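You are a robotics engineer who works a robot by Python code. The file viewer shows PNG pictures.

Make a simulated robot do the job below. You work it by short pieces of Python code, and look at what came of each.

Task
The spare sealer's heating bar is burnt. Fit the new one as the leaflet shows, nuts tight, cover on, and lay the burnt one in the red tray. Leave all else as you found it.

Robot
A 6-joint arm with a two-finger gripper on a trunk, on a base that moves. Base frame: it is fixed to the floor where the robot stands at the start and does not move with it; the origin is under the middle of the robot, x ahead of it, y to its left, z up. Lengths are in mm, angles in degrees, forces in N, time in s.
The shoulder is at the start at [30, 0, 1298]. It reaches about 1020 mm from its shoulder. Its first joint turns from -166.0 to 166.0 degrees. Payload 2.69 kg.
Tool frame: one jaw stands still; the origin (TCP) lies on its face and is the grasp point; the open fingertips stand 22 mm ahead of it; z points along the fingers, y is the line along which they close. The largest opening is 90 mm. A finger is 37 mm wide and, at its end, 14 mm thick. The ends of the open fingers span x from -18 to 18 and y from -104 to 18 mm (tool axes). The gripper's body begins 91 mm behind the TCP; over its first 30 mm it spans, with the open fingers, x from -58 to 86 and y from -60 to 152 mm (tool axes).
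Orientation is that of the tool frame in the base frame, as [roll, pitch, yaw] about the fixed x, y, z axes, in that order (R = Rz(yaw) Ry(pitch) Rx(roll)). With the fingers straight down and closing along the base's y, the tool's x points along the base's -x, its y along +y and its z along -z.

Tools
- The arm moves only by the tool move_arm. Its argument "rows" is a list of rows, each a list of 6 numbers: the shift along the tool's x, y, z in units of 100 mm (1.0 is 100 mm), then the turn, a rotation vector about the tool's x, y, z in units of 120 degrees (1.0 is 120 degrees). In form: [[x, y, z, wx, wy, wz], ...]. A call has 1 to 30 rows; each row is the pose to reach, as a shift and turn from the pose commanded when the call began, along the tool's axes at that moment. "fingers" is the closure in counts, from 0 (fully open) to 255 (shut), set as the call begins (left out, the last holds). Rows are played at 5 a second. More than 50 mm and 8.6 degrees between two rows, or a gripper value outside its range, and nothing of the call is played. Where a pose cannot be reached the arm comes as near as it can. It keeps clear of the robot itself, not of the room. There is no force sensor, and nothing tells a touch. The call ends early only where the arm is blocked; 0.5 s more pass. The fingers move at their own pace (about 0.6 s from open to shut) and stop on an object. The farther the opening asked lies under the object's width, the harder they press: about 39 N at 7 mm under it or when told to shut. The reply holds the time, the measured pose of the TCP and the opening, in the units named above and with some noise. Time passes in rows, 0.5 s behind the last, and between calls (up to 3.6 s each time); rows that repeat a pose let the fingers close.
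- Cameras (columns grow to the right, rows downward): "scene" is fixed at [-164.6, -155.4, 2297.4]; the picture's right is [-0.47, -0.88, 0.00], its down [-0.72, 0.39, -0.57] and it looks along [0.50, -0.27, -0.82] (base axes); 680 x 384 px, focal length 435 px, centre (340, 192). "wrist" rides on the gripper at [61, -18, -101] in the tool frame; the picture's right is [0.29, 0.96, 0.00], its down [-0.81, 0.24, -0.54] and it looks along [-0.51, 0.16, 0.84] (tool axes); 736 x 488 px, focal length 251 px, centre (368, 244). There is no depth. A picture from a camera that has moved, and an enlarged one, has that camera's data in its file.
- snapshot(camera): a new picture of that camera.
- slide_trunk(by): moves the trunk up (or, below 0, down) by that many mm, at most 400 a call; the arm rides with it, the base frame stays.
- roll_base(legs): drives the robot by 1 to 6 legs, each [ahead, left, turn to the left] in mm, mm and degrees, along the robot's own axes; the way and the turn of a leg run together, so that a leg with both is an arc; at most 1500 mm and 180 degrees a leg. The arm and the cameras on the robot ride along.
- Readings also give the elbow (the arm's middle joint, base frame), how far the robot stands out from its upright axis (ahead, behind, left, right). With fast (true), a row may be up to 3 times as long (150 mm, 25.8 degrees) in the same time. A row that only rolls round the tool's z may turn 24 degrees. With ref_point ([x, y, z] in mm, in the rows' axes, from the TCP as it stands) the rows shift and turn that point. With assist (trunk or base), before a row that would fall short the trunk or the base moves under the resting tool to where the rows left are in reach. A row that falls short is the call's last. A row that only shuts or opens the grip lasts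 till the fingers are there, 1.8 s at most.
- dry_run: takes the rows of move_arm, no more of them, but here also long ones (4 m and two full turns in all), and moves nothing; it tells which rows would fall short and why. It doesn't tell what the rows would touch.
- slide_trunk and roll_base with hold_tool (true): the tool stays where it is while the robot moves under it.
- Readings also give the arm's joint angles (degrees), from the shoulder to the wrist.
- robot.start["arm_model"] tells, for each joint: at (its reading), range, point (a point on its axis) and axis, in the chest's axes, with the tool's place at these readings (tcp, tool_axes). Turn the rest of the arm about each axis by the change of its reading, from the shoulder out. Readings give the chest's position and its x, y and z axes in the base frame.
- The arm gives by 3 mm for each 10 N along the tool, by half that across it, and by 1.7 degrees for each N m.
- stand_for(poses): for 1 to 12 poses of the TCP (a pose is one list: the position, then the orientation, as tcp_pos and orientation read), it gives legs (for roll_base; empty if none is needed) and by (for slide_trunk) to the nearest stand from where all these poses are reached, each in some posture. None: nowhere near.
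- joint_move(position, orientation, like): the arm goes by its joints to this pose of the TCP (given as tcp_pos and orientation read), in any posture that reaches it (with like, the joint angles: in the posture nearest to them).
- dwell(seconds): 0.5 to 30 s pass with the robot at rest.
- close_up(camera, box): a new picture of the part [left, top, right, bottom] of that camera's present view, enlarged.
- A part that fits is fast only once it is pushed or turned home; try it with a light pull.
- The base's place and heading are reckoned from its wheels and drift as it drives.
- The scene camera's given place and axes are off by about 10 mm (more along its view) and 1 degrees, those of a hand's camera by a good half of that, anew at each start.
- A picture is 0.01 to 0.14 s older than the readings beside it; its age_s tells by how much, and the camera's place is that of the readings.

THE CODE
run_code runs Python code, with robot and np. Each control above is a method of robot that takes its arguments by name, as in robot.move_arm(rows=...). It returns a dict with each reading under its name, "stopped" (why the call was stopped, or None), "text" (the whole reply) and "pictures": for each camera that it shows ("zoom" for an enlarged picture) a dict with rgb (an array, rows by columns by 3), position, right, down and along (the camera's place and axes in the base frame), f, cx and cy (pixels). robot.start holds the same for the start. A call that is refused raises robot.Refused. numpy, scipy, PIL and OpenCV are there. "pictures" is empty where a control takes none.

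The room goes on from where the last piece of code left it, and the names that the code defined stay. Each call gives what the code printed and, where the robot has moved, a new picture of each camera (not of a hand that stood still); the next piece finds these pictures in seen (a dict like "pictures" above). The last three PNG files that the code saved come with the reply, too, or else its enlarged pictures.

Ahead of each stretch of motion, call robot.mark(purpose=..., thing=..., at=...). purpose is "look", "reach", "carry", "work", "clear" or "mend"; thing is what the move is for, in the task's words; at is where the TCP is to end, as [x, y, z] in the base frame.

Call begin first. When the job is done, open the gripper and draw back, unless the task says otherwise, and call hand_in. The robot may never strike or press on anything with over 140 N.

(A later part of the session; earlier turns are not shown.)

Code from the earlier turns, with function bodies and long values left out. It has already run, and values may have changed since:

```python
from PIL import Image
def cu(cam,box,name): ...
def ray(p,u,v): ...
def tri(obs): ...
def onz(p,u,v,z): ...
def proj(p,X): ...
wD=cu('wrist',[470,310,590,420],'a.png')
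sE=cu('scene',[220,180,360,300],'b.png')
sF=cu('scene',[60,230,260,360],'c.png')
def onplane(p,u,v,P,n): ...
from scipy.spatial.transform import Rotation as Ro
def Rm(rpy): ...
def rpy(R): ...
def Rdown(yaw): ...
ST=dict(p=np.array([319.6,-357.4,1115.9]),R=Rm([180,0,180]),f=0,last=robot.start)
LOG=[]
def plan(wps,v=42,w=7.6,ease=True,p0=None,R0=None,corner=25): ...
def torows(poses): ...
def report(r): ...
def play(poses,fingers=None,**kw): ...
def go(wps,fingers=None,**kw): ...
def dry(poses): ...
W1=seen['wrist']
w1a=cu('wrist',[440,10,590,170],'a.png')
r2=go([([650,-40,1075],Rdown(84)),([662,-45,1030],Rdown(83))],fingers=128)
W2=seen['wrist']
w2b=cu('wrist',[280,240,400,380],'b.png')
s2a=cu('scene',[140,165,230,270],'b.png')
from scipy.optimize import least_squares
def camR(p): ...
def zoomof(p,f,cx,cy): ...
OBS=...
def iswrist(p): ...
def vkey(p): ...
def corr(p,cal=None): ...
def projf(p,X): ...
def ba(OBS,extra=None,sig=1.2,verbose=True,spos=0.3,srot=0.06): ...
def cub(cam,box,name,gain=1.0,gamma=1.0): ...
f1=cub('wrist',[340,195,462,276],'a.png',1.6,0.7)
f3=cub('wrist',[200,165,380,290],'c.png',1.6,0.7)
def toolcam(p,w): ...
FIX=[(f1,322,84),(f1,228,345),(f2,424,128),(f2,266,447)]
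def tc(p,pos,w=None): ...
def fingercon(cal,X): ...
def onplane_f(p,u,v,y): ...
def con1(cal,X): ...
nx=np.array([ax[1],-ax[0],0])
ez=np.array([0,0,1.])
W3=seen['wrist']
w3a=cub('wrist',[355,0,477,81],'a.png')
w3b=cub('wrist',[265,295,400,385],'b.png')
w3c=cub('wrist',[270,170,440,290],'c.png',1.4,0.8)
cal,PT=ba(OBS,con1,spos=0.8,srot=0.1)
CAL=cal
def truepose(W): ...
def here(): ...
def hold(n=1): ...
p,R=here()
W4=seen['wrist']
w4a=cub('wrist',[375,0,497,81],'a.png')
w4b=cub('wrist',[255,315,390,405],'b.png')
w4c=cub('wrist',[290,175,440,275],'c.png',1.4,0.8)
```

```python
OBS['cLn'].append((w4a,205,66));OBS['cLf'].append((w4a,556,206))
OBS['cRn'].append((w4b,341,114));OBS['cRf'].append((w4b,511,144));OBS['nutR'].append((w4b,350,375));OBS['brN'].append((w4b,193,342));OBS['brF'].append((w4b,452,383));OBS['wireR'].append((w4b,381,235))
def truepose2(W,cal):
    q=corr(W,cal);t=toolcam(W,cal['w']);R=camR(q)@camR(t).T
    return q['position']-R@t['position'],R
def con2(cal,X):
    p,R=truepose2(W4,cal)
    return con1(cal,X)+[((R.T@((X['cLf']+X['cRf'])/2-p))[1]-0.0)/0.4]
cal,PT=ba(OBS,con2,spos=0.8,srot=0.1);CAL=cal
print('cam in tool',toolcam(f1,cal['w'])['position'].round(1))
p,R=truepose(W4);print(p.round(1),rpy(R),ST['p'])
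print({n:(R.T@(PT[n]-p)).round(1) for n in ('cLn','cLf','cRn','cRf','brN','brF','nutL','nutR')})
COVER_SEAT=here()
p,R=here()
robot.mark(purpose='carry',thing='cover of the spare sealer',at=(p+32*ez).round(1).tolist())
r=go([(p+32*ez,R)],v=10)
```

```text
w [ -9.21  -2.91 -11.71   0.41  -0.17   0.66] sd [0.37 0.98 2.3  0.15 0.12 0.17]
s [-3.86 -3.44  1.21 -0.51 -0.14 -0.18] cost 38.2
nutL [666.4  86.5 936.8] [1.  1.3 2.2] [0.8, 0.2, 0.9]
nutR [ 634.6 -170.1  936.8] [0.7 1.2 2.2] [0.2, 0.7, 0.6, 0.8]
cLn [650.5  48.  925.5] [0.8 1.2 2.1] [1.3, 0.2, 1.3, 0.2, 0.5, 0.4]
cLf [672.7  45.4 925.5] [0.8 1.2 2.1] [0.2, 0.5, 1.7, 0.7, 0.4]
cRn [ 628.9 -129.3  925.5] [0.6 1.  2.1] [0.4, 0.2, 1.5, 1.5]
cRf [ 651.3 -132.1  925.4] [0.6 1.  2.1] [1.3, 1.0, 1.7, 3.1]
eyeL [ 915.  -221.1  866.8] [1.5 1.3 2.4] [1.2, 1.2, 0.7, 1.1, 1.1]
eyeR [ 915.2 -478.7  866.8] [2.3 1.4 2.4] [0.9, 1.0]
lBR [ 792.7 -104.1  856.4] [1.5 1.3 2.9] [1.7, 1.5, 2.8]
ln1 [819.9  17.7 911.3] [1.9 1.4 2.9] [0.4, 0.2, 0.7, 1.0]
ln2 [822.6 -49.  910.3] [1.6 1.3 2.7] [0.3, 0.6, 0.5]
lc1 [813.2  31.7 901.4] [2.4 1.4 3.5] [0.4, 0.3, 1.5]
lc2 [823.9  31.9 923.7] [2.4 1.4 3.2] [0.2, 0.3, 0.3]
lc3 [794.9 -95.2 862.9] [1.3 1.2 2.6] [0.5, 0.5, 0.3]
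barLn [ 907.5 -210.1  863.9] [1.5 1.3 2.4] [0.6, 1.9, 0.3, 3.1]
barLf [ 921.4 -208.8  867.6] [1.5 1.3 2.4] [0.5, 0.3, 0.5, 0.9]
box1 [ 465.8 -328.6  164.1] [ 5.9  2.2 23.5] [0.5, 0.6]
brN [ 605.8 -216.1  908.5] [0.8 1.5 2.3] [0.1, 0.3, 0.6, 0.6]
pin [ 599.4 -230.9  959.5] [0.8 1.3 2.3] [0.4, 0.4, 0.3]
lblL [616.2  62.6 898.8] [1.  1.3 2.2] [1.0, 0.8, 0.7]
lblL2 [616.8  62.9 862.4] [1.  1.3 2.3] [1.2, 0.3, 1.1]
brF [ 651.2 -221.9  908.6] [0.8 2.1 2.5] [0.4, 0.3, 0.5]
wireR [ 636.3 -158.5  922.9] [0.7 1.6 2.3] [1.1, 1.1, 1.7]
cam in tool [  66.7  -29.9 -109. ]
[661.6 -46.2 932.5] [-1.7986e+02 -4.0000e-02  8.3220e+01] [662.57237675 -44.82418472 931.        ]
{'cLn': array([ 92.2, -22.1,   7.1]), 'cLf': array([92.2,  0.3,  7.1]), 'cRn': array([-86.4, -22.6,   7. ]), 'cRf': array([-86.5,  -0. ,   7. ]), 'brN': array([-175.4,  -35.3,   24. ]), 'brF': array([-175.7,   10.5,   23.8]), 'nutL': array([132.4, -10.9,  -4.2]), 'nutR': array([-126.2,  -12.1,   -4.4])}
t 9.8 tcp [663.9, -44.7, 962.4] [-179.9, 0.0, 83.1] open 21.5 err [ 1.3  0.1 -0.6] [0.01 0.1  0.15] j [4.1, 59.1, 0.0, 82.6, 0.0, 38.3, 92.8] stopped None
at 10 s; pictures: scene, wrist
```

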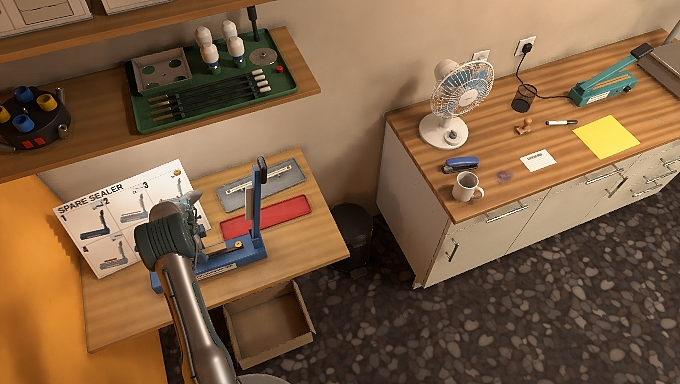

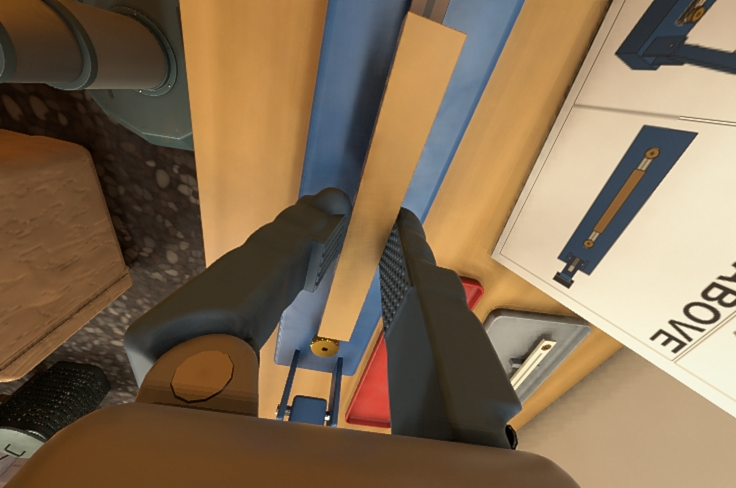

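```python
W5=seen['wrist']
from scipy.ndimage import map_coordinates, gaussian_filter
def edgepts(p,a,b,n=15,half=5,ch=None,sign=0,sm=0.7):
    im=p['rgb'].astype(float);im=im.mean(2) if ch is None else im@np.array(ch,float);im=gaussian_filter(im,sm)
    a=np.array(a,float);b=np.array(b,float);t=(b-a)/np.linalg.norm(b-a);nn=np.array([t[1],-t[0]]);s=np.arange(-half,half+.01,0.1);o=[]
    for k in np.linspace(0,1,n):
        c=a+(b-a)*k;pr=0
        for j in (-1,0,1):
            q=c+t*j+s[:,None]*nn;pr=pr+map_coordinates(im,[q[:,1]-.5,q[:,0]-.5],order=3,mode='nearest')
        g=np.gradient(pr);g=np.abs(g) if sign==0 else g*sign
        o.append(c+nn*s[np.argmax(g)])
    return np.array(o)
E=[(W1,edgepts(W1,(387,10),(260,325))),(W2,edgepts(W2,(231,90),(235,190))),(W3,edgepts(W3,(185,140),(198,245))),(W4,edgepts(W4,(171,160),(188,270))),(W5,edgepts(W5,(191,140),(203,240)))]
def res(x):
    o=[]
    for W,pts in E:
        c=corr(W)
        for u,v in pts:
            oo,d=ray(c,u,v);X=oo+d*(x[0]-oo[2])/d[2];o.append(X[0]-x[1]-x[2]*X[1])
    return np.array(o)
s=least_squares(res,[853,510,0.1],loss='soft_l1',f_scale=0.5);print(s.x,res(s.x).reshape(5,-1).mean(1).round(2),res(s.x).std())
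w5a=cub('wrist',[450,260,600,380],'a.png')
s5=cub('scene',[195,225,285,280],'b.png')
print('foot',onplane(corr(wD),383,138,PT['lblL']+nx*8,nx),'body bottom',onplane(corr(wD),400,149,PT['lblL'],nx),onplane(corr(w1a),240,128,PT['lblL'],nx))
```

```text
[8.47762819e+02 5.06741924e+02 9.50843972e-02] [-0.39 -0.   -0.06 -0.43  0.81] 0.6007051483437023
a.png 1019.8 -270.5 -65.1
b.png 3039.6 1038.2 -230.4
foot [632.8 131.5 845.4] body bottom [624.1 126.5 859.3] [623.  117.8 868.4]
at 10 s; pictures: a.png, b.png
```

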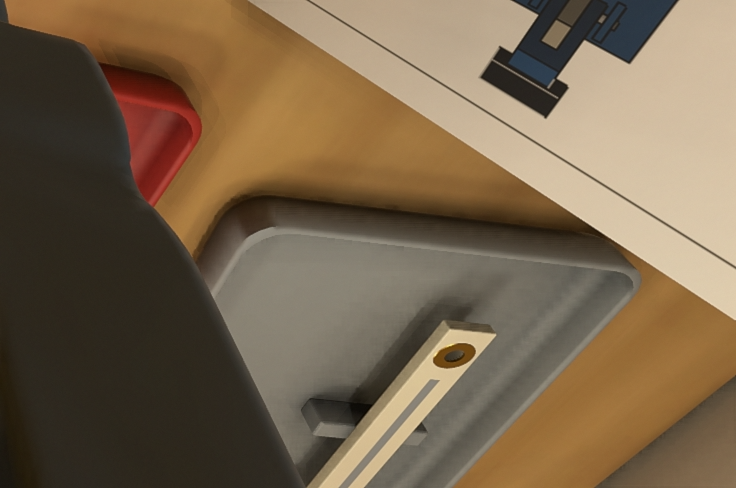

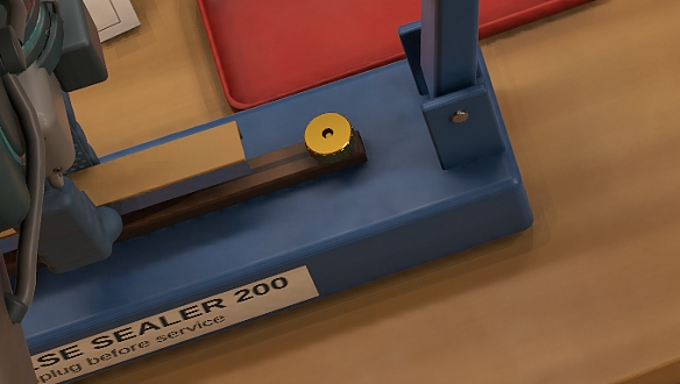

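```python
p,R=here()
q=p-nx*101;q[2]=872.5
robot.mark(purpose='carry',thing='cover of the spare sealer',at=q.round(1).tolist())
a=plan([(np.r_[q[:2],960],R),(np.r_[q[:2],886],R)],v=32,corner=22)
b=plan([(q,R)],p0=a[-1][0],R0=R,v=5,ease=False)
r=play(a+b)
```

```text
t 12.2 tcp [564.1, -32.5, 871.7] [-179.9, 0.0, 83.0] open 21.5 err [ 1.8 -0.1 -0.8] [0.01 0.1  0.05] j [3.5, 61.8, 0.0, 99.8, 0.0, 18.4, 93.4] stopped None
at 12 s; pictures: scene, wrist
```

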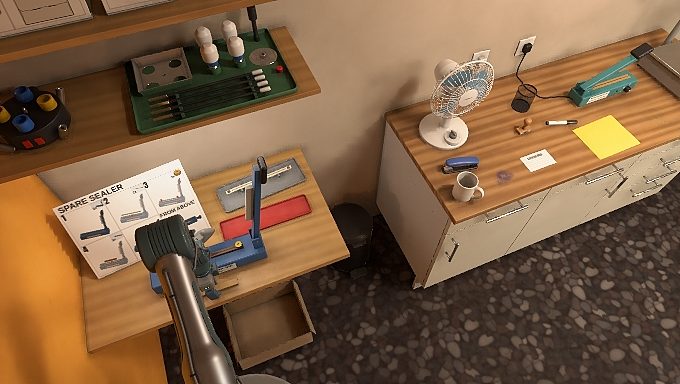

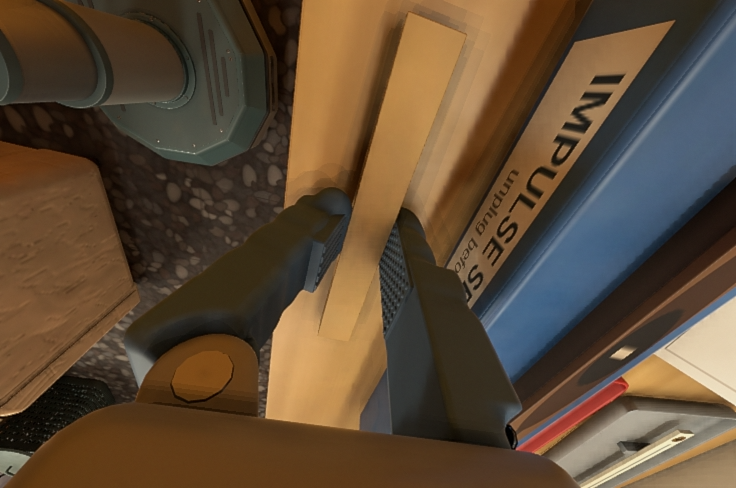

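```python
W6=seen['wrist']
w6a=cub('wrist',[550,0,700,100],'a.png')
w6b=cub('wrist',[500,220,736,400],'b.png',1.5,0.8)
w6c=cub('wrist',[290,175,440,275],'c.png',1.2,0.9)
E.append((W6,edgepts(W6,(301,10),(285,195))))
s=least_squares(res,[853,510,0.1],loss='soft_l1',f_scale=0.5);print(s.x,res(s.x).reshape(6,-1).mean(1).round(2),res(s.x).std())
print(proj(corr(w6a),PT['lblL']),proj(corr(w6a),PT['lblL2']),truepose(W6)[0],ST['p'])
```

```text
a.png 1223.8 -886.2 1190.7
b.png 679.9 -261.7 65.1
c.png 1223.8 382.6 336.7
[8.47933989e+02 5.06907669e+02 9.56630414e-02] [-0.49 -0.07 -0.08 -0.42  0.79  0.15] 0.5661478792596845
[614.3 109.7] [128.  210.2] [563.83410461 -33.10587683 872.01287191] [562.33599506 -32.42790358 872.5       ]
at 12 s; pictures: a.png, b.png, c.png
```

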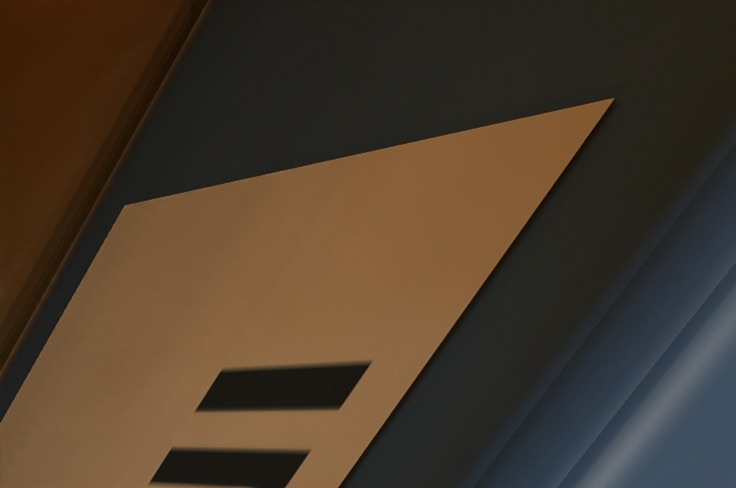

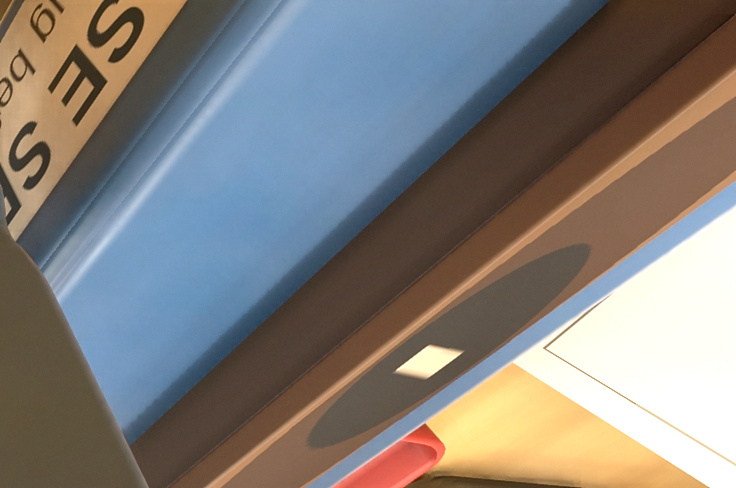

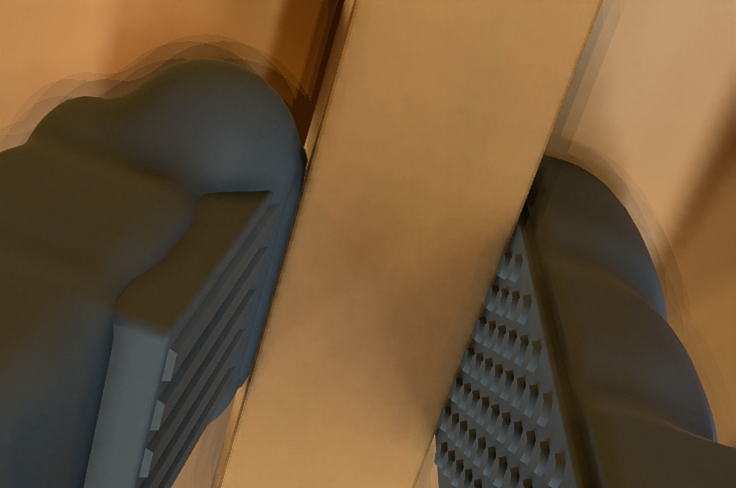

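```python
p,R=here()
r=play([(p-1.5*ez,R),(p-3*ez,R)])
W7=robot.snapshot(camera='wrist')['pictures']['wrist'];print(truepose(W7)[0])
COVER_DESK=here()
robot.mark(purpose='clear',thing='cover of the spare sealer',at=(p+nx*1.5).round(1).tolist())
p,R=here()
r=play([(p+0.5*nx,R),(p+2*nx,R)],fingers=150)
```

```text
t 12.7 tcp [564.0, -32.5, 871.7] [179.9, -0.1, 83.1] open 21.5 err [ 1.7 -0.1  2.2] [ 0.09 -0.11  0.15] j [3.5, 61.8, 0.0, 99.9, 0.0, 18.1, 93.4] stopped None
[563.5053804  -32.60301115 871.50291803]
t 13.5 tcp [564.0, -32.5, 871.7] [-179.9, -0.1, 83.1] open 36.8 err [-0.3  0.2  2.2] [0.11 0.09 0.15] j [3.5, 61.9, 0.0, 99.6, 0.0, 18.4, 93.5] stopped None
at 14 s; pictures: scene, wrist
```

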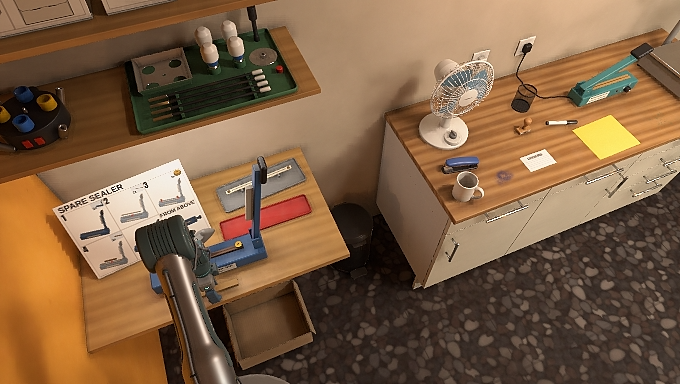

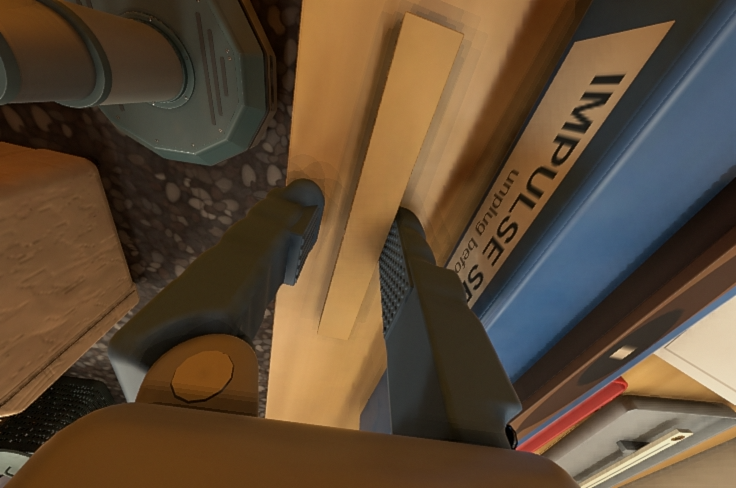

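```python
W8=seen['wrist']
OBS['lblL'].append((w6a,615,98));OBS['lblL2'].append((w6a,125,205))
def fingercon(cal,X):
    w=cal['w'];P=[onplane_f(toolcam(p,w),u,v,0.5) for p,u,v in FIX]
    return [(P[0][0]+P[1][0])/2/0.7,(P[2][0]+P[3][0])/2/0.7,(P[0][2]-P[1][2])/1.5,(P[2][2]-P[3][2])/1.0,((P[0][2]+P[1][2])/2-20.5)/2.5]
def con3(cal,X): return con2(cal,X)+[((X['brN'][2]+X['brF'][2])/2-910.2)/0.5]
cal,PT=ba(OBS,con3,spos=0.7,srot=0.1);CAL=cal
print('cam in tool',toolcam(f1,cal['w'])['position'].round(1),[onplane_f(toolcam(p,cal['w']),u,v,0.5).round(1) for p,u,v in FIX])
o=corr(w4b);print('nut edge',[ (onz(o,u,v,PT['nutR'][2]-0.7)-PT['nutR']).round(1) for u,v in [(264,362),(438,380),(350,418)]])
def nutpose(c,yaw,z,gap=0,rad=13.0):
    R=Rdown(yaw);return np.r_[c[:2],z]+R[:,1]*(rad+gap),R
p,R=here()
h=nutpose(PT['nutL'],22,975,gap=3)
ps=plan([(p+np.array([0,0,95]),Rdown(80)),(np.r_[h[0][:2],985],Rdown(25)),h],v=40,corner=35)
dry(ps)
robot.mark(purpose='reach',thing='left nut',at=h[0].round(1).tolist())
r=play(ps,fingers=145)
```

```text
w [ -9.3   -2.45 -13.2    0.41  -0.16   0.65] sd [0.35 0.95 1.25 0.13 0.11 0.16]
s [-3.76 -3.92 -1.   -0.5  -0.14 -0.19] cost 40.1
nutL [666.2  87.  938.3] [0.9 1.2 0.9] [0.8, 0.2, 0.9]
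nutR [ 634.5 -169.7  938.3] [0.6 1.1 0.9] [0.2, 0.7, 0.6, 0.8]
cLn [650.3  48.5 926.9] [0.6 1.  0.9] [1.4, 0.3, 1.3, 0.3, 0.6, 0.4]
cLf [672.5  45.8 926.9] [0.6 1.1 0.9] [0.2, 0.5, 1.7, 0.7, 0.4]
cRn [ 628.7 -128.9  926.9] [0.5 1.  0.9] [0.3, 0.2, 1.5, 1.5]
cRf [ 651.2 -131.7  926.9] [0.6 1.  0.9] [1.4, 1.0, 1.8, 2.9]
eyeL [ 915.1 -220.8  868.2] [1.5 1.2 1.3] [1.2, 1.2, 0.7, 1.1, 1.1]
eyeR [ 915.3 -478.5  868.2] [2.2 1.3 1.3] [0.9, 1.0]
lBR [ 792.6 -103.6  857.8] [1.4 1.2 2.2] [1.7, 1.6, 2.8]
ln1 [819.8  18.2 912.7] [1.9 1.2 2.3] [0.4, 0.2, 0.7, 1.0]
ln2 [822.5 -48.5 911.7] [1.6 1.2 1.9] [0.3, 0.6, 0.4]
lc1 [813.   32.2 902.8] [2.4 1.2 3. ] [0.4, 0.3, 1.5]
lc2 [823.8  32.4 925.2] [2.4 1.2 2.7] [0.2, 0.3, 0.3]
lc3 [794.8 -94.8 864.2] [1.3 1.1 1.8] [0.5, 0.5, 0.3]
barLn [ 907.6 -209.7  865.3] [1.4 1.2 1.3] [0.6, 1.9, 0.3, 3.1]
barLf [ 921.4 -208.4  869. ] [1.4 1.2 1.3] [0.5, 0.3, 0.5, 0.9]
box1 [ 465.5 -328.4  165.8] [ 5.9  2.2 22.9] [0.5, 0.6]
brN [ 605.6 -215.7  910.1] [0.7 1.4 0.8] [0.2, 0.4, 0.7, 0.5]
pin [ 599.2 -230.6  961. ] [0.8 1.2 1.2] [0.4, 0.4, 0.3]
lblL [615.9  63.1 900.3] [0.8 1.1 1.1] [1.1, 0.8, 0.9, 0.1]
lblL2 [616.5  63.3 863.8] [0.8 1.1 1.2] [1.2, 0.3, 1.2, 0.1]
brF [ 651.1 -221.3  910.2] [0.7 1.9 0.8] [0.5, 0.4, 0.5]
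wireR [ 636.1 -158.1  924.4] [0.6 1.5 1.1] [1.1, 1.2, 1.7]
cam in tool [  67.1  -30.1 -110.5] [array([14.9,  0.5, 20.8]), array([-15.1,   0.5,  19.6]), array([ 14.9,   0.5, -44.5]), array([-14.5,   0.5, -44.6])]
nut edge [array([-12.2,   0.1,  -0.7]), array([12.1, -0.6, -0.7]), array([  0.5, -12.6,  -0.7])]
every row is in reach
t 16.4 tcp [672.8, 72.7, 973.5] [180.0, 0.2, 22.1] open 38.7 err [ 0.7  0.5 -1.5] [-0.08  0.19  0.1 ] j [-6.5, 59.0, 0.0, 80.1, -0.2, 41.0, 164.6] stopped None
at 16 s; pictures: scene, wrist
```

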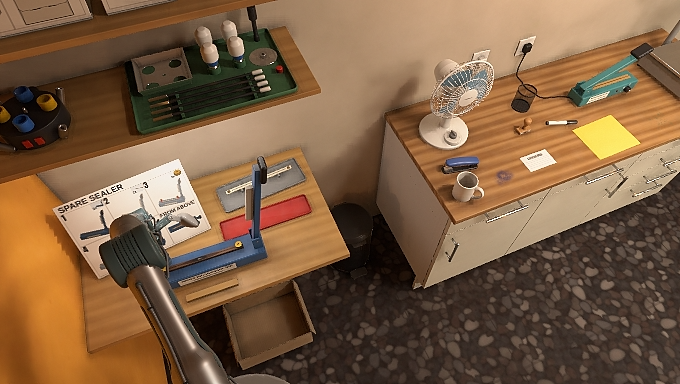

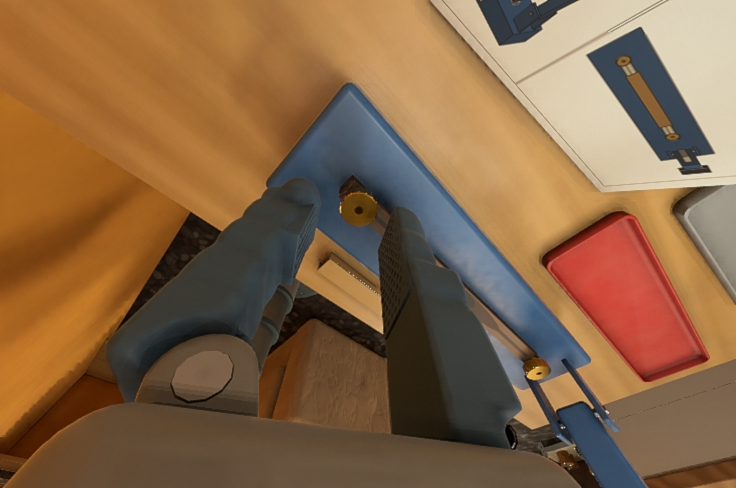

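```python
W9=seen['wrist']
w9a=cub('wrist',[295,160,417,241],'a.png')
w9b=cub('wrist',[490,330,630,440],'b.png')
s9=cub('scene',[125,195,215,255],'c.png')
print(proj(corr(w9a),PT['nutL']),proj(corr(w9b),PT['nutR']),proj(corr(w9b),PT['brF']),proj(corr(w9b),PT['brN']))
w9c=robot.close_up(camera='wrist',box=[580,20,730,180])['pictures']['zoom']
```

```text
a.png 1510.9 440.3 506.1
b.png 1112.6 -483.8 -381.5
c.png 2786.3 1428.0 -19.2
[385.3 322.1] [275.4 202.2] [380.5 137.9] [215.4 206.8]
at 16 s; pictures: a.png, b.png, c.png
```

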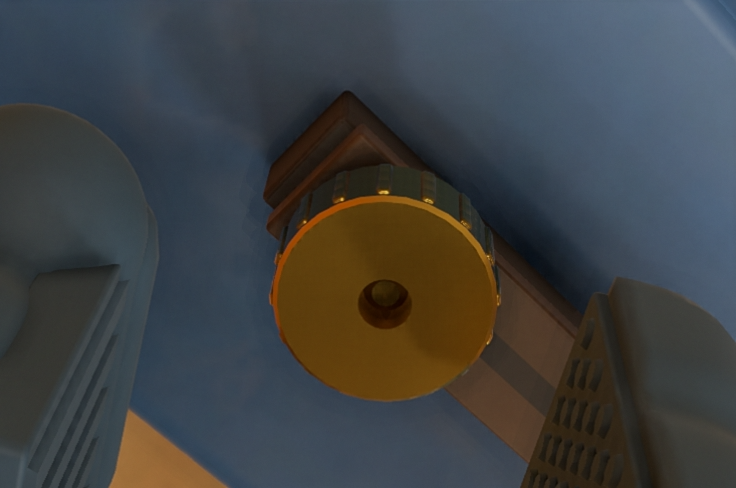

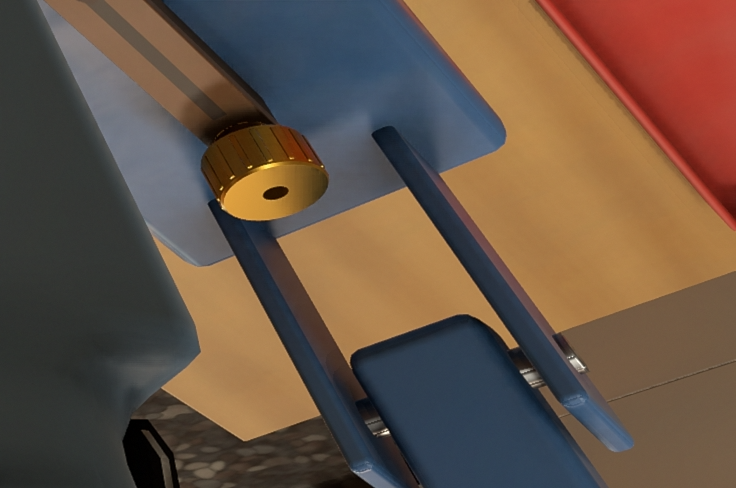

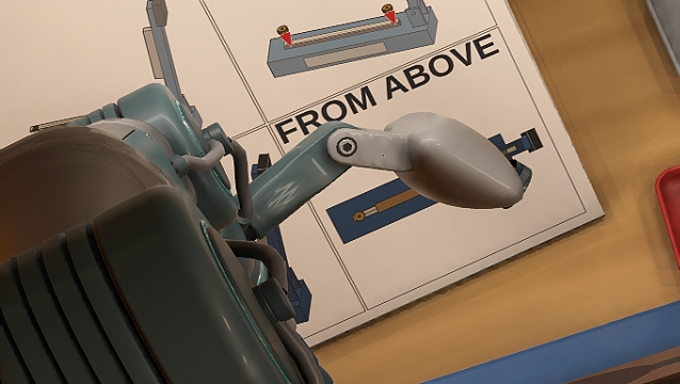

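```python
OBS['nutL'].append((w9a,385,304));OBS['nutR'].append((w9b,276,193));OBS['brF'].append((w9b,382,129))
OBS['lBR'].append((W9,601.5,191.5))
Image.fromarray(w9c['rgb']).save('a.png')
cal,PT=ba(OBS,con3,spos=0.7,srot=0.1);CAL=cal
print('cam in tool',toolcam(f1,cal['w'])['position'].round(1),[onplane_f(toolcam(p,cal['w']),u,v,0.5).round(1) for p,u,v in FIX])
p,R=truepose(W9);print(p.round(1),rpy(R),R.T@(PT['nutL']-p))
o=corr(w9a);print('nut edge',[ np.linalg.norm((onz(o,u,v,PT['nutL'][2]-0.7)-PT['nutL'])[:2]).round(2) for u,v in [(273,300),(497,300),(385,195),(385,402),(269,299),(501,300)]])
print('hole',[np.linalg.norm((onz(o,u,v,PT['nutL'][2])-PT['nutL'])[:2]).round(2) for u,v in [(358,304),(412,304)]])
print('bar corner',onz(o,360,124,924.4)-PT['nutL'],'stud top',onplane(o,386,293,PT['nutL'],R[:,0]))
```

```text
w [ -9.24  -2.05 -13.64   0.42  -0.17   0.69] sd [0.32 0.77 1.06 0.11 0.1  0.15]
s [-3.1  -4.41 -2.81 -0.5  -0.15 -0.16] cost 42.1
nutL [666.8  87.3 938.4] [0.6 0.8 0.8] [0.9, 0.0, 0.9, 0.1]
nutR [ 634.8 -170.   938.4] [0.6 0.9 0.8] [0.2, 0.7, 0.7, 0.7, 0.2]
cLn [650.7  48.6 927.1] [0.5 0.8 0.8] [1.3, 0.3, 1.4, 0.2, 0.6, 0.4]
cLf [673.   46.  927.1] [0.5 0.8 0.8] [0.2, 0.5, 1.7, 0.7, 0.4]
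cRn [ 629.1 -129.   927.1] [0.5 0.8 0.8] [0.4, 0.2, 1.5, 1.5]
cRf [ 651.5 -131.8  927.1] [0.5 0.8 0.8] [1.4, 1.1, 1.7, 3.0]
eyeL [ 915.7 -221.1  868.4] [1.4 1.  1.2] [1.1, 1.2, 0.7, 1.1, 1.0]
eyeR [ 915.8 -479.   868.4] [2.1 1.2 1.2] [1.0, 1.1]
lBR [ 793.5 -103.9  857.3] [1.1 1.  1.6] [1.6, 1.9, 2.7, 0.5]
ln1 [820.4  18.2 913.1] [1.9 0.9 2.2] [0.4, 0.2, 0.7, 1.0]
ln2 [823.1 -48.6 912. ] [1.6 0.9 1.8] [0.3, 0.6, 0.4]
lc1 [813.7  32.3 903.1] [2.4 0.9 2.9] [0.4, 0.3, 1.5]
lc2 [824.4  32.4 925.5] [2.4 0.9 2.6] [0.2, 0.3, 0.3]
lc3 [795.4 -94.9 864.4] [1.3 0.9 1.8] [0.5, 0.5, 0.4]
barLn [ 908.2 -209.9  865.5] [1.3 1.  1.2] [0.7, 1.9, 0.4, 3.1]
barLf [ 922.1 -208.7  869.2] [1.4 1.  1.2] [0.4, 0.3, 0.5, 0.9]
box1 [ 465.8 -328.5  164.3] [ 5.8  2.1 22.6] [0.6, 0.6]
brN [ 605.9 -215.9  910.2] [0.7 1.3 0.7] [0.2, 0.5, 0.7, 0.5]
pin [ 599.5 -230.9  961.2] [0.7 1.1 1.1] [0.4, 0.5, 0.2]
lblL [616.4  63.3 900.5] [0.7 0.8 1.1] [1.2, 0.7, 1.0, 0.1]
lblL2 [616.9  63.5 863.9] [0.7 0.9 1.2] [1.2, 0.3, 1.1, 0.1]
brF [ 651.5 -222.   910. ] [0.7 1.5 0.7] [0.4, 0.3, 0.6, 0.4]
wireR [ 636.4 -158.3  924.5] [0.6 1.4 1.1] [1.1, 1.1, 1.7]
cam in tool [  67.   -30.1 -111.1] [array([14.9,  0.5, 19.9]), array([-15. ,   0.5,  18.7]), array([ 14.9,   0.5, -45.2]), array([-14.5,   0.5, -45.3])]
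[671.9  71.5 974.5] [-179.96    0.35   22.02] [  1.37741477 -16.57791559  36.15395942]
nut edge [np.float64(11.98), np.float64(11.89), np.float64(11.82), np.float64(12.18), np.float64(12.36), np.float64(12.31)]
hole [np.float64(2.84), np.float64(2.86)]
bar corner [  9.93680085  11.42520167 -13.99110368] stud top [666.8  87.2 935.5]
at 16 s; pictures: a.png
```

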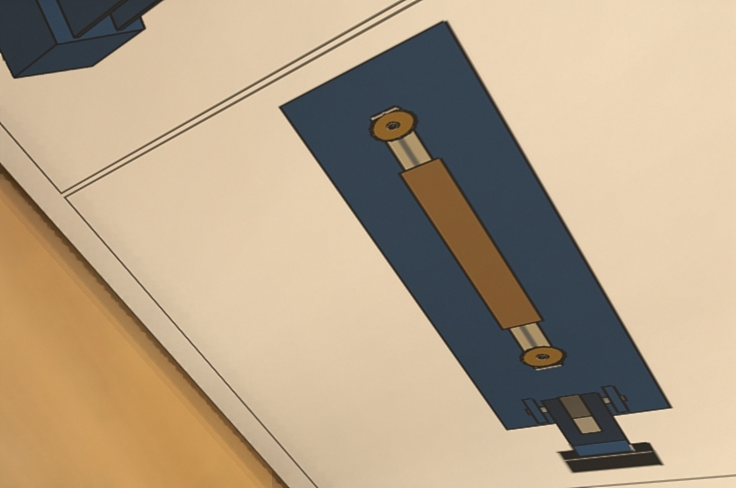

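```python
ST['p']=ST['p']+np.array([0.5,0.0,-1.0])
p,R=here()
g=p+R@np.array([1.4,-4.2,25.7])
robot.mark(purpose='reach',thing='left nut',at=g.round(1).tolist())
r=go([(p+R@np.array([1.4,-2.2,18]),R),(g,R)],v=12,corner=4)
r=play(hold(1),fingers=215)
```

```text
t 17.7 tcp [673.3, 77.1, 948.6] [180.0, 0.2, 22.2] open 38.7 err [0.9 0.5 0.3] [-0.08  0.19  0.2 ] j [-6.9, 61.9, 0.0, 78.7, -0.2, 39.4, 164.8] stopped None
t 18.2 tcp [673.2, 77.8, 951.6] [-179.7, 0.3, 22.2] open 13.6 err [0.8 1.2 3.3] [0.17 0.39 0.2 ] j [-6.9, 61.7, 0.0, 78.6, 0.2, 39.8, 164.6] stopped None
at 18 s; pictures: scene, wrist
```

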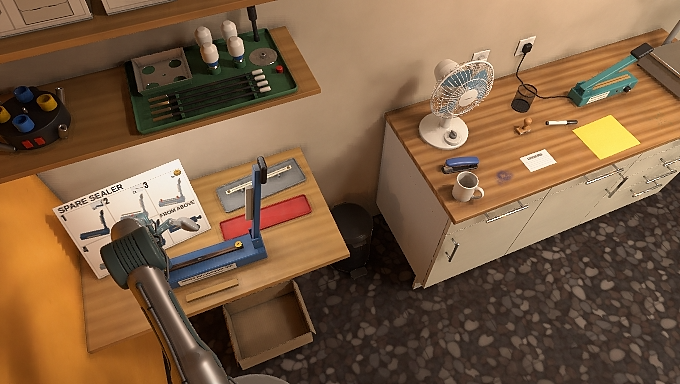

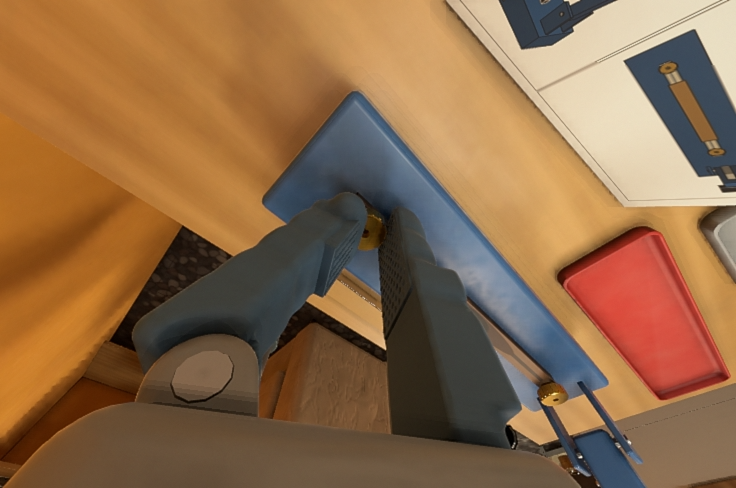

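```python
W10=seen['wrist']
w10a=cub('wrist',[295,170,417,251],'a.png',1.5,0.8)
w10b=cub('wrist',[230,180,420,310],'b.png',1.5,0.8)
def conefit(p,pts):
    c=toolcam(p,CAL['w']);D=np.array([ray(c,u,v)[1] for u,v in pts])
    a=np.linalg.lstsq(D,np.ones(len(D)),rcond=None)[0];n=np.linalg.norm(a);return c['position'],a/n,np.arccos(1/n)
for nm,p,pts in (('45.2',f3,[(285,68),(315,44),(352,36),(390,46),(420,70),(436,103)]),('33.7',w3c,[(105,72),(140,48),(180,40),(220,53),(248,80),(262,112)]),('21.5',w4c,[(130,93),(165,67),(205,58),(250,72),(282,100),(300,138)])):
    o,d,a=conefit(p,pts)
    print(nm,np.degrees(a).round(2),[((o+d*(x-o[0])/d[0]).round(1).tolist(),round(float((x-o[0])/d[0]*np.sin(a)),1)) for x in (0,6,9,12,15)])
for hw in (13,14,15):
    print(hw,'45',[onplane(toolcam(f3,CAL['w']),u,v,[x,0,0],[1,0,0]) for u,v,x in [(417,140,hw),(367,262,hw),(340,460,-hw)]],
      '90',[onplane(toolcam(W1,CAL['w']),u,v,[x,0,0],[1,0,0]) for u,v,x in [(198.8,185.4,hw),(205.6,221.8,hw),(208.2,278.4,-hw)]],
      '33.7',[onplane(toolcam(w3c,CAL['w']),u,v,[x,0,0],[1,0,0]) for u,v,x in [(238,149,hw),(172,277,hw),(135,474,-hw)]],
      '21.5',[onplane(toolcam(w4c,CAL['w']),u,v,[x,0,0],[1,0,0]) for u,v,x in [(271,191,hw),(168,335,hw)]])
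```

```text
a.png 1510.9 440.3 445.8
b.png 941.4 529.4 240.2
45.2 4.36 [([0.0, -61.2, 34.0], 12.4), ([6.0, -58.4, 21.0], 11.3), ([9.0, -57.1, 14.5], 10.7), ([12.0, -55.7, 8.0], 10.2), ([15.0, -54.3, 1.5], 9.6)]
33.7 4.61 [([0.0, -48.2, 33.0], 12.8), ([6.0, -46.6, 20.1], 11.7), ([9.0, -45.8, 13.7], 11.1), ([12.0, -44.9, 7.2], 10.5), ([15.0, -44.1, 0.7], 10.0)]
21.5 4.39 [([0.0, -33.6, 33.6], 12.2), ([6.0, -33.3, 20.7], 11.1), ([9.0, -33.1, 14.2], 10.6), ([12.0, -33.0, 7.7], 10.0), ([15.0, -32.8, 1.2], 9.5)]
13 45 [array([ 13. , -47.3,   4.2]), array([ 13. , -45.6, -26.2]), array([-13. , -45.4, -26.9])] 90 [array([ 13. , -89.1,  -6.8]), array([ 13. , -73.3, -32.4]), array([-13. , -73.2, -33. ])] 33.7 [array([ 13. , -37.1,   3.6]), array([ 13. , -38.8, -27.6]), array([-13. , -38.8, -27.3])] 21.5 [array([ 13. , -25.7,   1.6]), array([ 13. , -31.9, -28.6])]
14 45 [array([ 14., -47.,   2.]), array([ 14. , -45.4, -27.8]), array([-14. , -45.6, -25.8])] 90 [array([ 14. , -88. ,  -8.8]), array([ 14. , -72.5, -33.8]), array([-14. , -73.8, -32. ])] 33.7 [array([ 14. , -36.9,   1.5]), array([ 14. , -38.6, -29.1]), array([-14. , -39. , -26.2])] 21.5 [array([ 14. , -25.8,  -0.5]), array([ 14. , -31.8, -30.1])]
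15 45 [array([ 15. , -46.6,  -0.1]), array([ 15. , -45.1, -29.4]), array([-15. , -45.8, -24.8])] 90 [array([ 15. , -87. , -10.7]), array([ 15. , -71.7, -35.3]), array([-15. , -74.3, -31. ])] 33.7 [array([ 15. , -36.8,  -0.6]), array([ 15. , -38.4, -30.7]), array([-15. , -39.1, -25.2])] 21.5 [array([ 15. , -25.9,  -2.6]), array([ 15. , -31.8, -31.6])]
at 18 s; pictures: a.png, b.png
```

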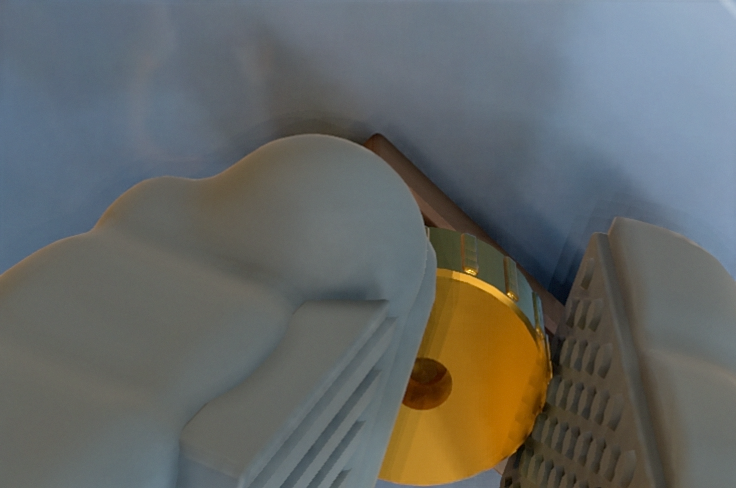

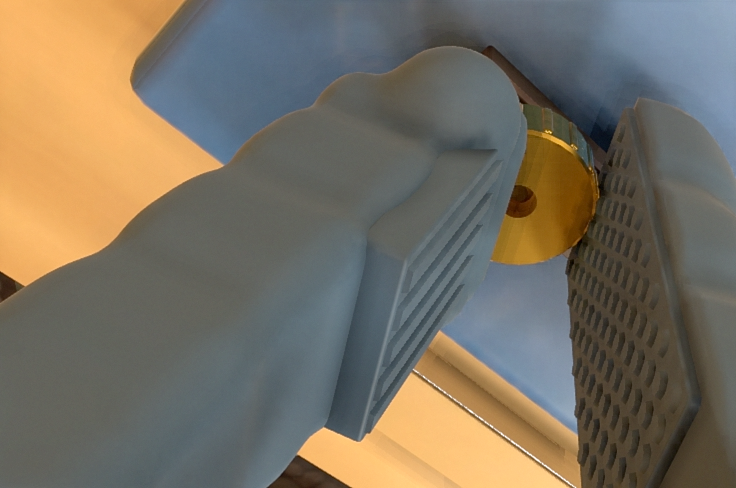

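```python
from PIL import ImageDraw
axv=PT['nutL']-PT['nutR'];axv[2]=0;ax=axv/np.linalg.norm(axv);nx=np.array([ax[1],-ax[0],0]);YAW=np.degrees(np.arctan2(ax[1],ax[0]));print(YAW)
NR=PT['nutR'].copy();NL=PT['nutL'].copy()
def sn(X): X=np.array(X,float)-NR;return np.array([X@ax,X@nx,X[2]+NR[2]]).round(1)
sl=cub('scene',[225,150,290,255],'a.png',1.3,0.8)
sw=cub('scene',[115,195,210,275],'b.png',1.6,0.7)
print({k:sn(PT[k]) for k in('pin','brN','brF')})
def overlay(p,pos,R,name,gain=1.6):
    im=Image.fromarray((np.clip(p['rgb']/255*gain,0,1)**0.7*255).astype(np.uint8)).resize((p['rgb'].shape[1]*2,p['rgb'].shape[0]*2),Image.BICUBIC);d=ImageDraw.Draw(im);c=corr(p)
    for z,rad,col in ((-106,58,'red'),(-168,40,'yellow'),(-238,60,'cyan')):
        t=np.linspace(0,2*np.pi,49);X=pos+np.c_[rad*np.cos(t),rad*np.sin(t),z+0*t]@R.T
        d.line([tuple(2*q) for q in projf(c,X)],fill=col,width=1)
        q=2*projf(c,pos+R@[0,0,z]);d.ellipse([q[0]-3,q[1]-3,q[0]+3,q[1]+3],fill=col)
    im.save(name)
overlay(s2a,np.array(r2['tcp_pos']),Rm(r2['orientation']),'b.png')
overlay(sE,np.array(robot.start['tcp_pos']),Rm(robot.start['orientation']),'c.png')
```

```text
82.91824483766354
a.png 1592.2 641.7 153.6
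b.png 2089.7 1192.0 -14.4
{'pin': array([-64.8, -27.6, 961.2]), 'brN': array([-49.1, -23. , 910.2]), 'brF': array([-49.6,  22.9, 910. ])}
at 18 s; pictures: a.png, b.png, c.png
```

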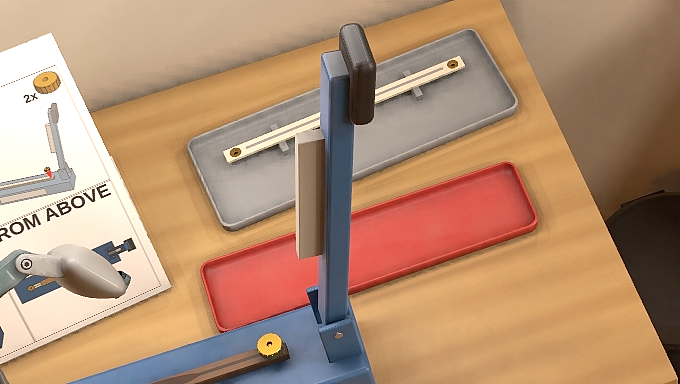

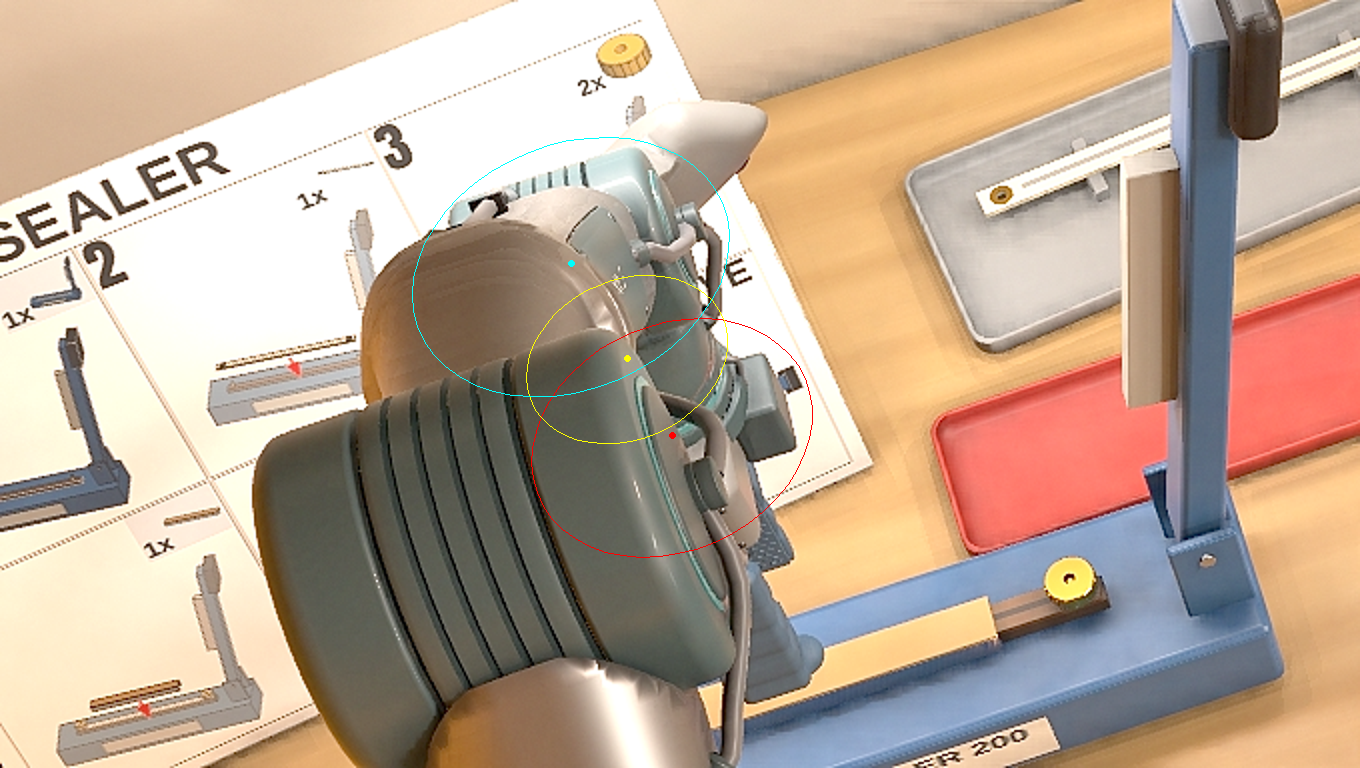

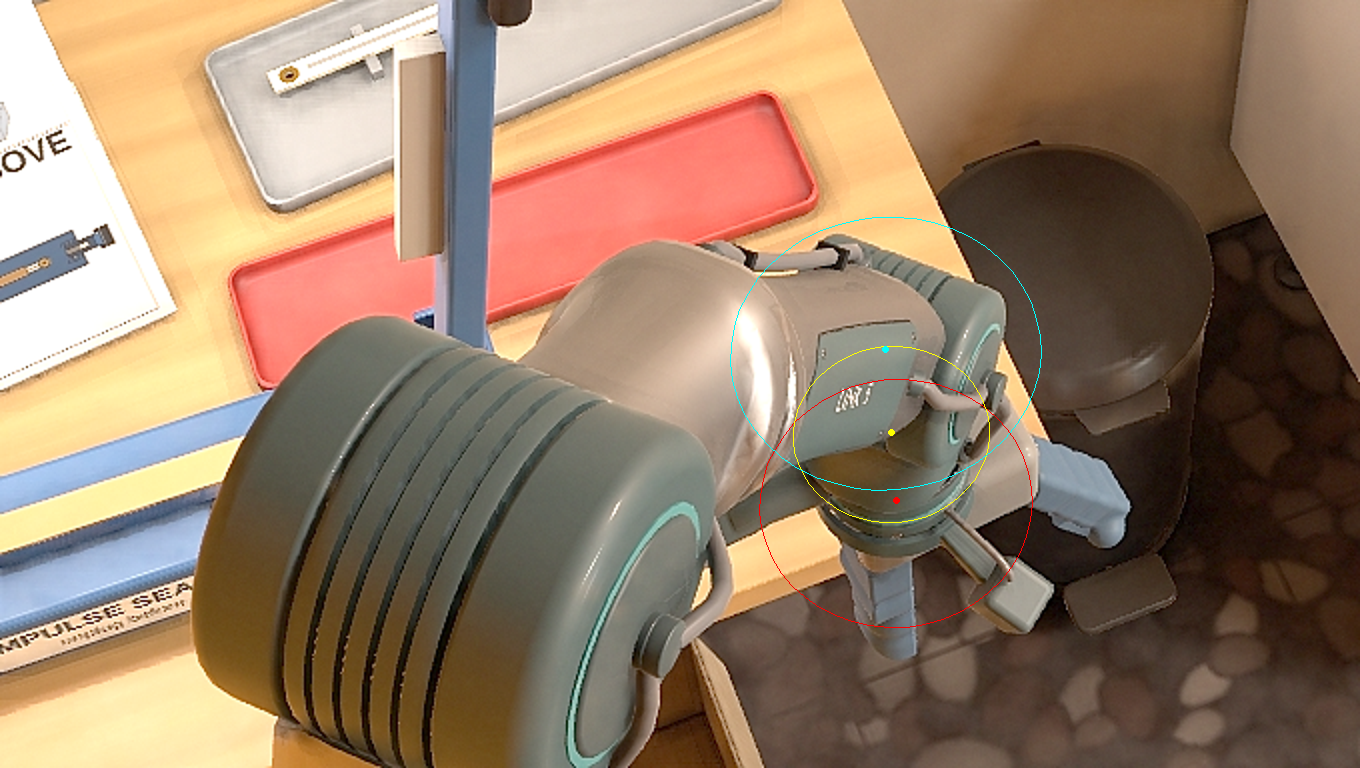

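```python
for r in [robot.start]+LOG: print(r['tcp_pos'],r['orientation'][2],r['stands out'],round(r['stands out'][0]+3.2-r['tcp_pos'][0],1))
sl2=cub('scene',[235,150,285,205],'a.png',1.3,0.8)
sl3=cub('scene',[230,195,285,255],'b.png',1.3,0.8)
c=corr(sl)
for nm,(u,v,n) in dict(pad_bot_front=(300,258,-10),pad_top_front=(300,143,-10),pad_bot_back=(321,255,-10),lever_low_front=(327,323,-15),lever_low_back=(347,318,-15),lever_top_front=(330,77,-15),handle_bot_back=(375,118,-15),handle_top_back=(376,65,-15)).items():
    print(nm,sn(onplane(c,u,v,NR+nx*n,nx)))
o=corr(w9b);print('lever foot',[sn(onplane(o,u,v,NR+nx*n,nx)) for u,v,n in [(352,355,-15),(472,315,15)]])
print('pad by W1',[sn(onplane(corr(W1),u,v,NR+nx*n,nx)) for u,v,n in [(362,392,-10),(372,394,10),(354,397,-10)]])
```

```text
[319.6, -357.4, 1115.9] 180.0 [404.0, 270.0, 270.0, 464.0] 87.6
[559.2, -18.4, 1111.9] 95.0 [727.0, 270.0, 270.0, 270.0] 171.0
[660.8, -43.6, 1031.7] 83.1 [824.0, 270.0, 270.0, 270.0] 166.4
[665.4, -44.6, 954.9] 83.1 [827.0, 270.0, 270.0, 270.0] 164.8
[664.6, -45.9, 932.2] 83.1 [826.0, 270.0, 270.0, 270.0] 164.6
[664.3, -45.8, 932.2] 83.1 [826.0, 270.0, 270.0, 270.0] 164.9
[663.9, -44.7, 962.4] 83.1 [826.0, 270.0, 270.0, 270.0] 165.3
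[564.1, -32.5, 871.7] 83.0 [727.0, 270.0, 270.0, 270.0] 166.1
[564.0, -32.5, 871.7] 83.1 [726.0, 270.0, 270.0, 270.0] 165.2
[564.0, -32.5, 871.7] 83.1 [726.0, 270.0, 270.0, 270.0] 165.2
[672.8, 72.7, 973.5] 22.1 [750.0, 270.0, 270.0, 270.0] 80.4
[673.3, 77.1, 948.6] 22.2 [751.0, 270.0, 270.0, 270.0] 80.9
[673.2, 77.8, 951.6] 22.2 [751.0, 270.0, 270.0, 270.0] 81.0
a.png 3039.6 898.5 293.2
b.png 2786.3 868.0 -19.2
pad_bot_front [ -54.   -10.  1083.8]
pad_top_front [ -83.7  -10.  1247.6]
pad_bot_back [ -72.1  -10.  1078.2]
lever_low_front [-57.9 -15.  968.9]
lever_low_back [-77.  -15.  966.3]
lever_top_front [-120.1  -15.  1324.8]
handle_bot_back [-146.2  -15.  1257.7]
handle_top_back [-156.4  -15.  1323.1]
lever foot [array([-62.8, -15. , 948.2]), array([-53.2,  15. , 952.1])]
pad by W1 [array([ -50.8,  -10. , 1077.2]), array([ -64.4,   10. , 1068.4]), array([ -70.5,  -10. , 1073.6])]
at 18 s; pictures: a.png, b.png
```

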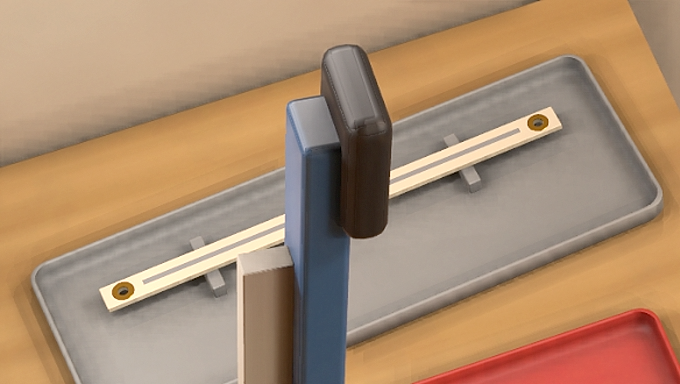

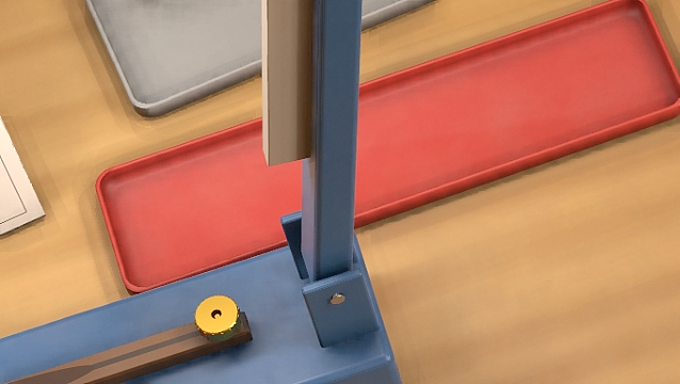

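```python
pT,RT=truepose(W10);c10=onz(corr(w10a),426,384,938.4);print('nut now',c10,'tool',(RT.T@(c10-pT)).round(1))
p,R=here();NLc=p+R@np.array([0,-12.4,0]);NLc[2]=938.4;print('nut in commanded frame',NLc,NL)
NLc=(NLc+NL)/2
def Rtilt(yaw,beta=10,alpha=0):
    # beta: hinged-finger side lower; alpha: wrist leans to tool +x
    return Rdown(yaw)@Ro.from_euler('y',-alpha,degrees=True).as_matrix()@Ro.from_euler('x',-beta,degrees=True).as_matrix()
def nutgrip(c,yaw,beta=10,alpha=0,zc=10.0,x0=0,gap=0,dz=0,rad=12.3):
    """c: centre of nut's top face; the fixed pad touches the top edge at tool (x0,0,zc)"""
    R=Rtilt(yaw,beta,alpha);e=np.array(c,float)+Rdown(yaw)[:,1]*(rad+gap)+ez*(dz-0.6)
    return e-R@np.array([x0,0,zc]),R
print(Rtilt(22,10,0)[:,2],Rdown(22)[:,1],Rtilt(22,0,10)[:,2],Rdown(22)[:,0])
ps=[nutgrip(NLc,22,0,gap=1.5,dz=2),nutgrip(NLc,22,3,gap=2,dz=2),nutgrip(NLc,22,7,gap=2,dz=1),nutgrip(NLc,22,10,gap=1.5),nutgrip(NLc,22,10,gap=0.2)]
dry(ps)
robot.mark(purpose='mend',thing='left nut',at=ps[-1][0].round(1).tolist())
r=play(ps,fingers=158)
r=play(hold(1),fingers=215)
```

```text
nut now [666.9  89.  938.4] tool [ -0.9 -11.3  12.3]
nut in commanded frame [667.72885347  88.10021291 938.4       ] [666.76319915  87.27479833 938.39110368]
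[ 0.06504975 -0.16100379 -0.98480775] [ 3.74606593e-01 -9.27183855e-01  1.22464680e-16] [-0.16100379 -0.06504975 -0.98480775] [ 9.27183855e-01  3.74606593e-01 -3.08148791e-33]
would fall short: row 4, 5 (row 4: joint 6 at its end (1 is at the shoulder); short by 4.0 mm and 5.0 degrees; another posture of the arm reaches the last pose; with assist the robot looks for a place from which the rows are in reach)
t 19.5 tcp [673.2, 74.5, 949.7] [174.7, 0.1, 23.2] open 33.6 err [ 1.9 -3.2  2.1] [4.3 1.9 1.2] j [-8.5, 61.2, 0.0, 80.5, -8.5, 37.0, 172.1] stopped None
t 20.2 tcp [672.8, 78.7, 946.2] [174.8, 0.1, 23.1] open 21.6 err [ 1.5  1.  -1.4] [4.39 1.93 1.1 ] j [-8.7, 61.4, 0.0, 80.5, -8.3, 37.0, 172.2] stopped None
at 20 s; pictures: scene, wrist
```

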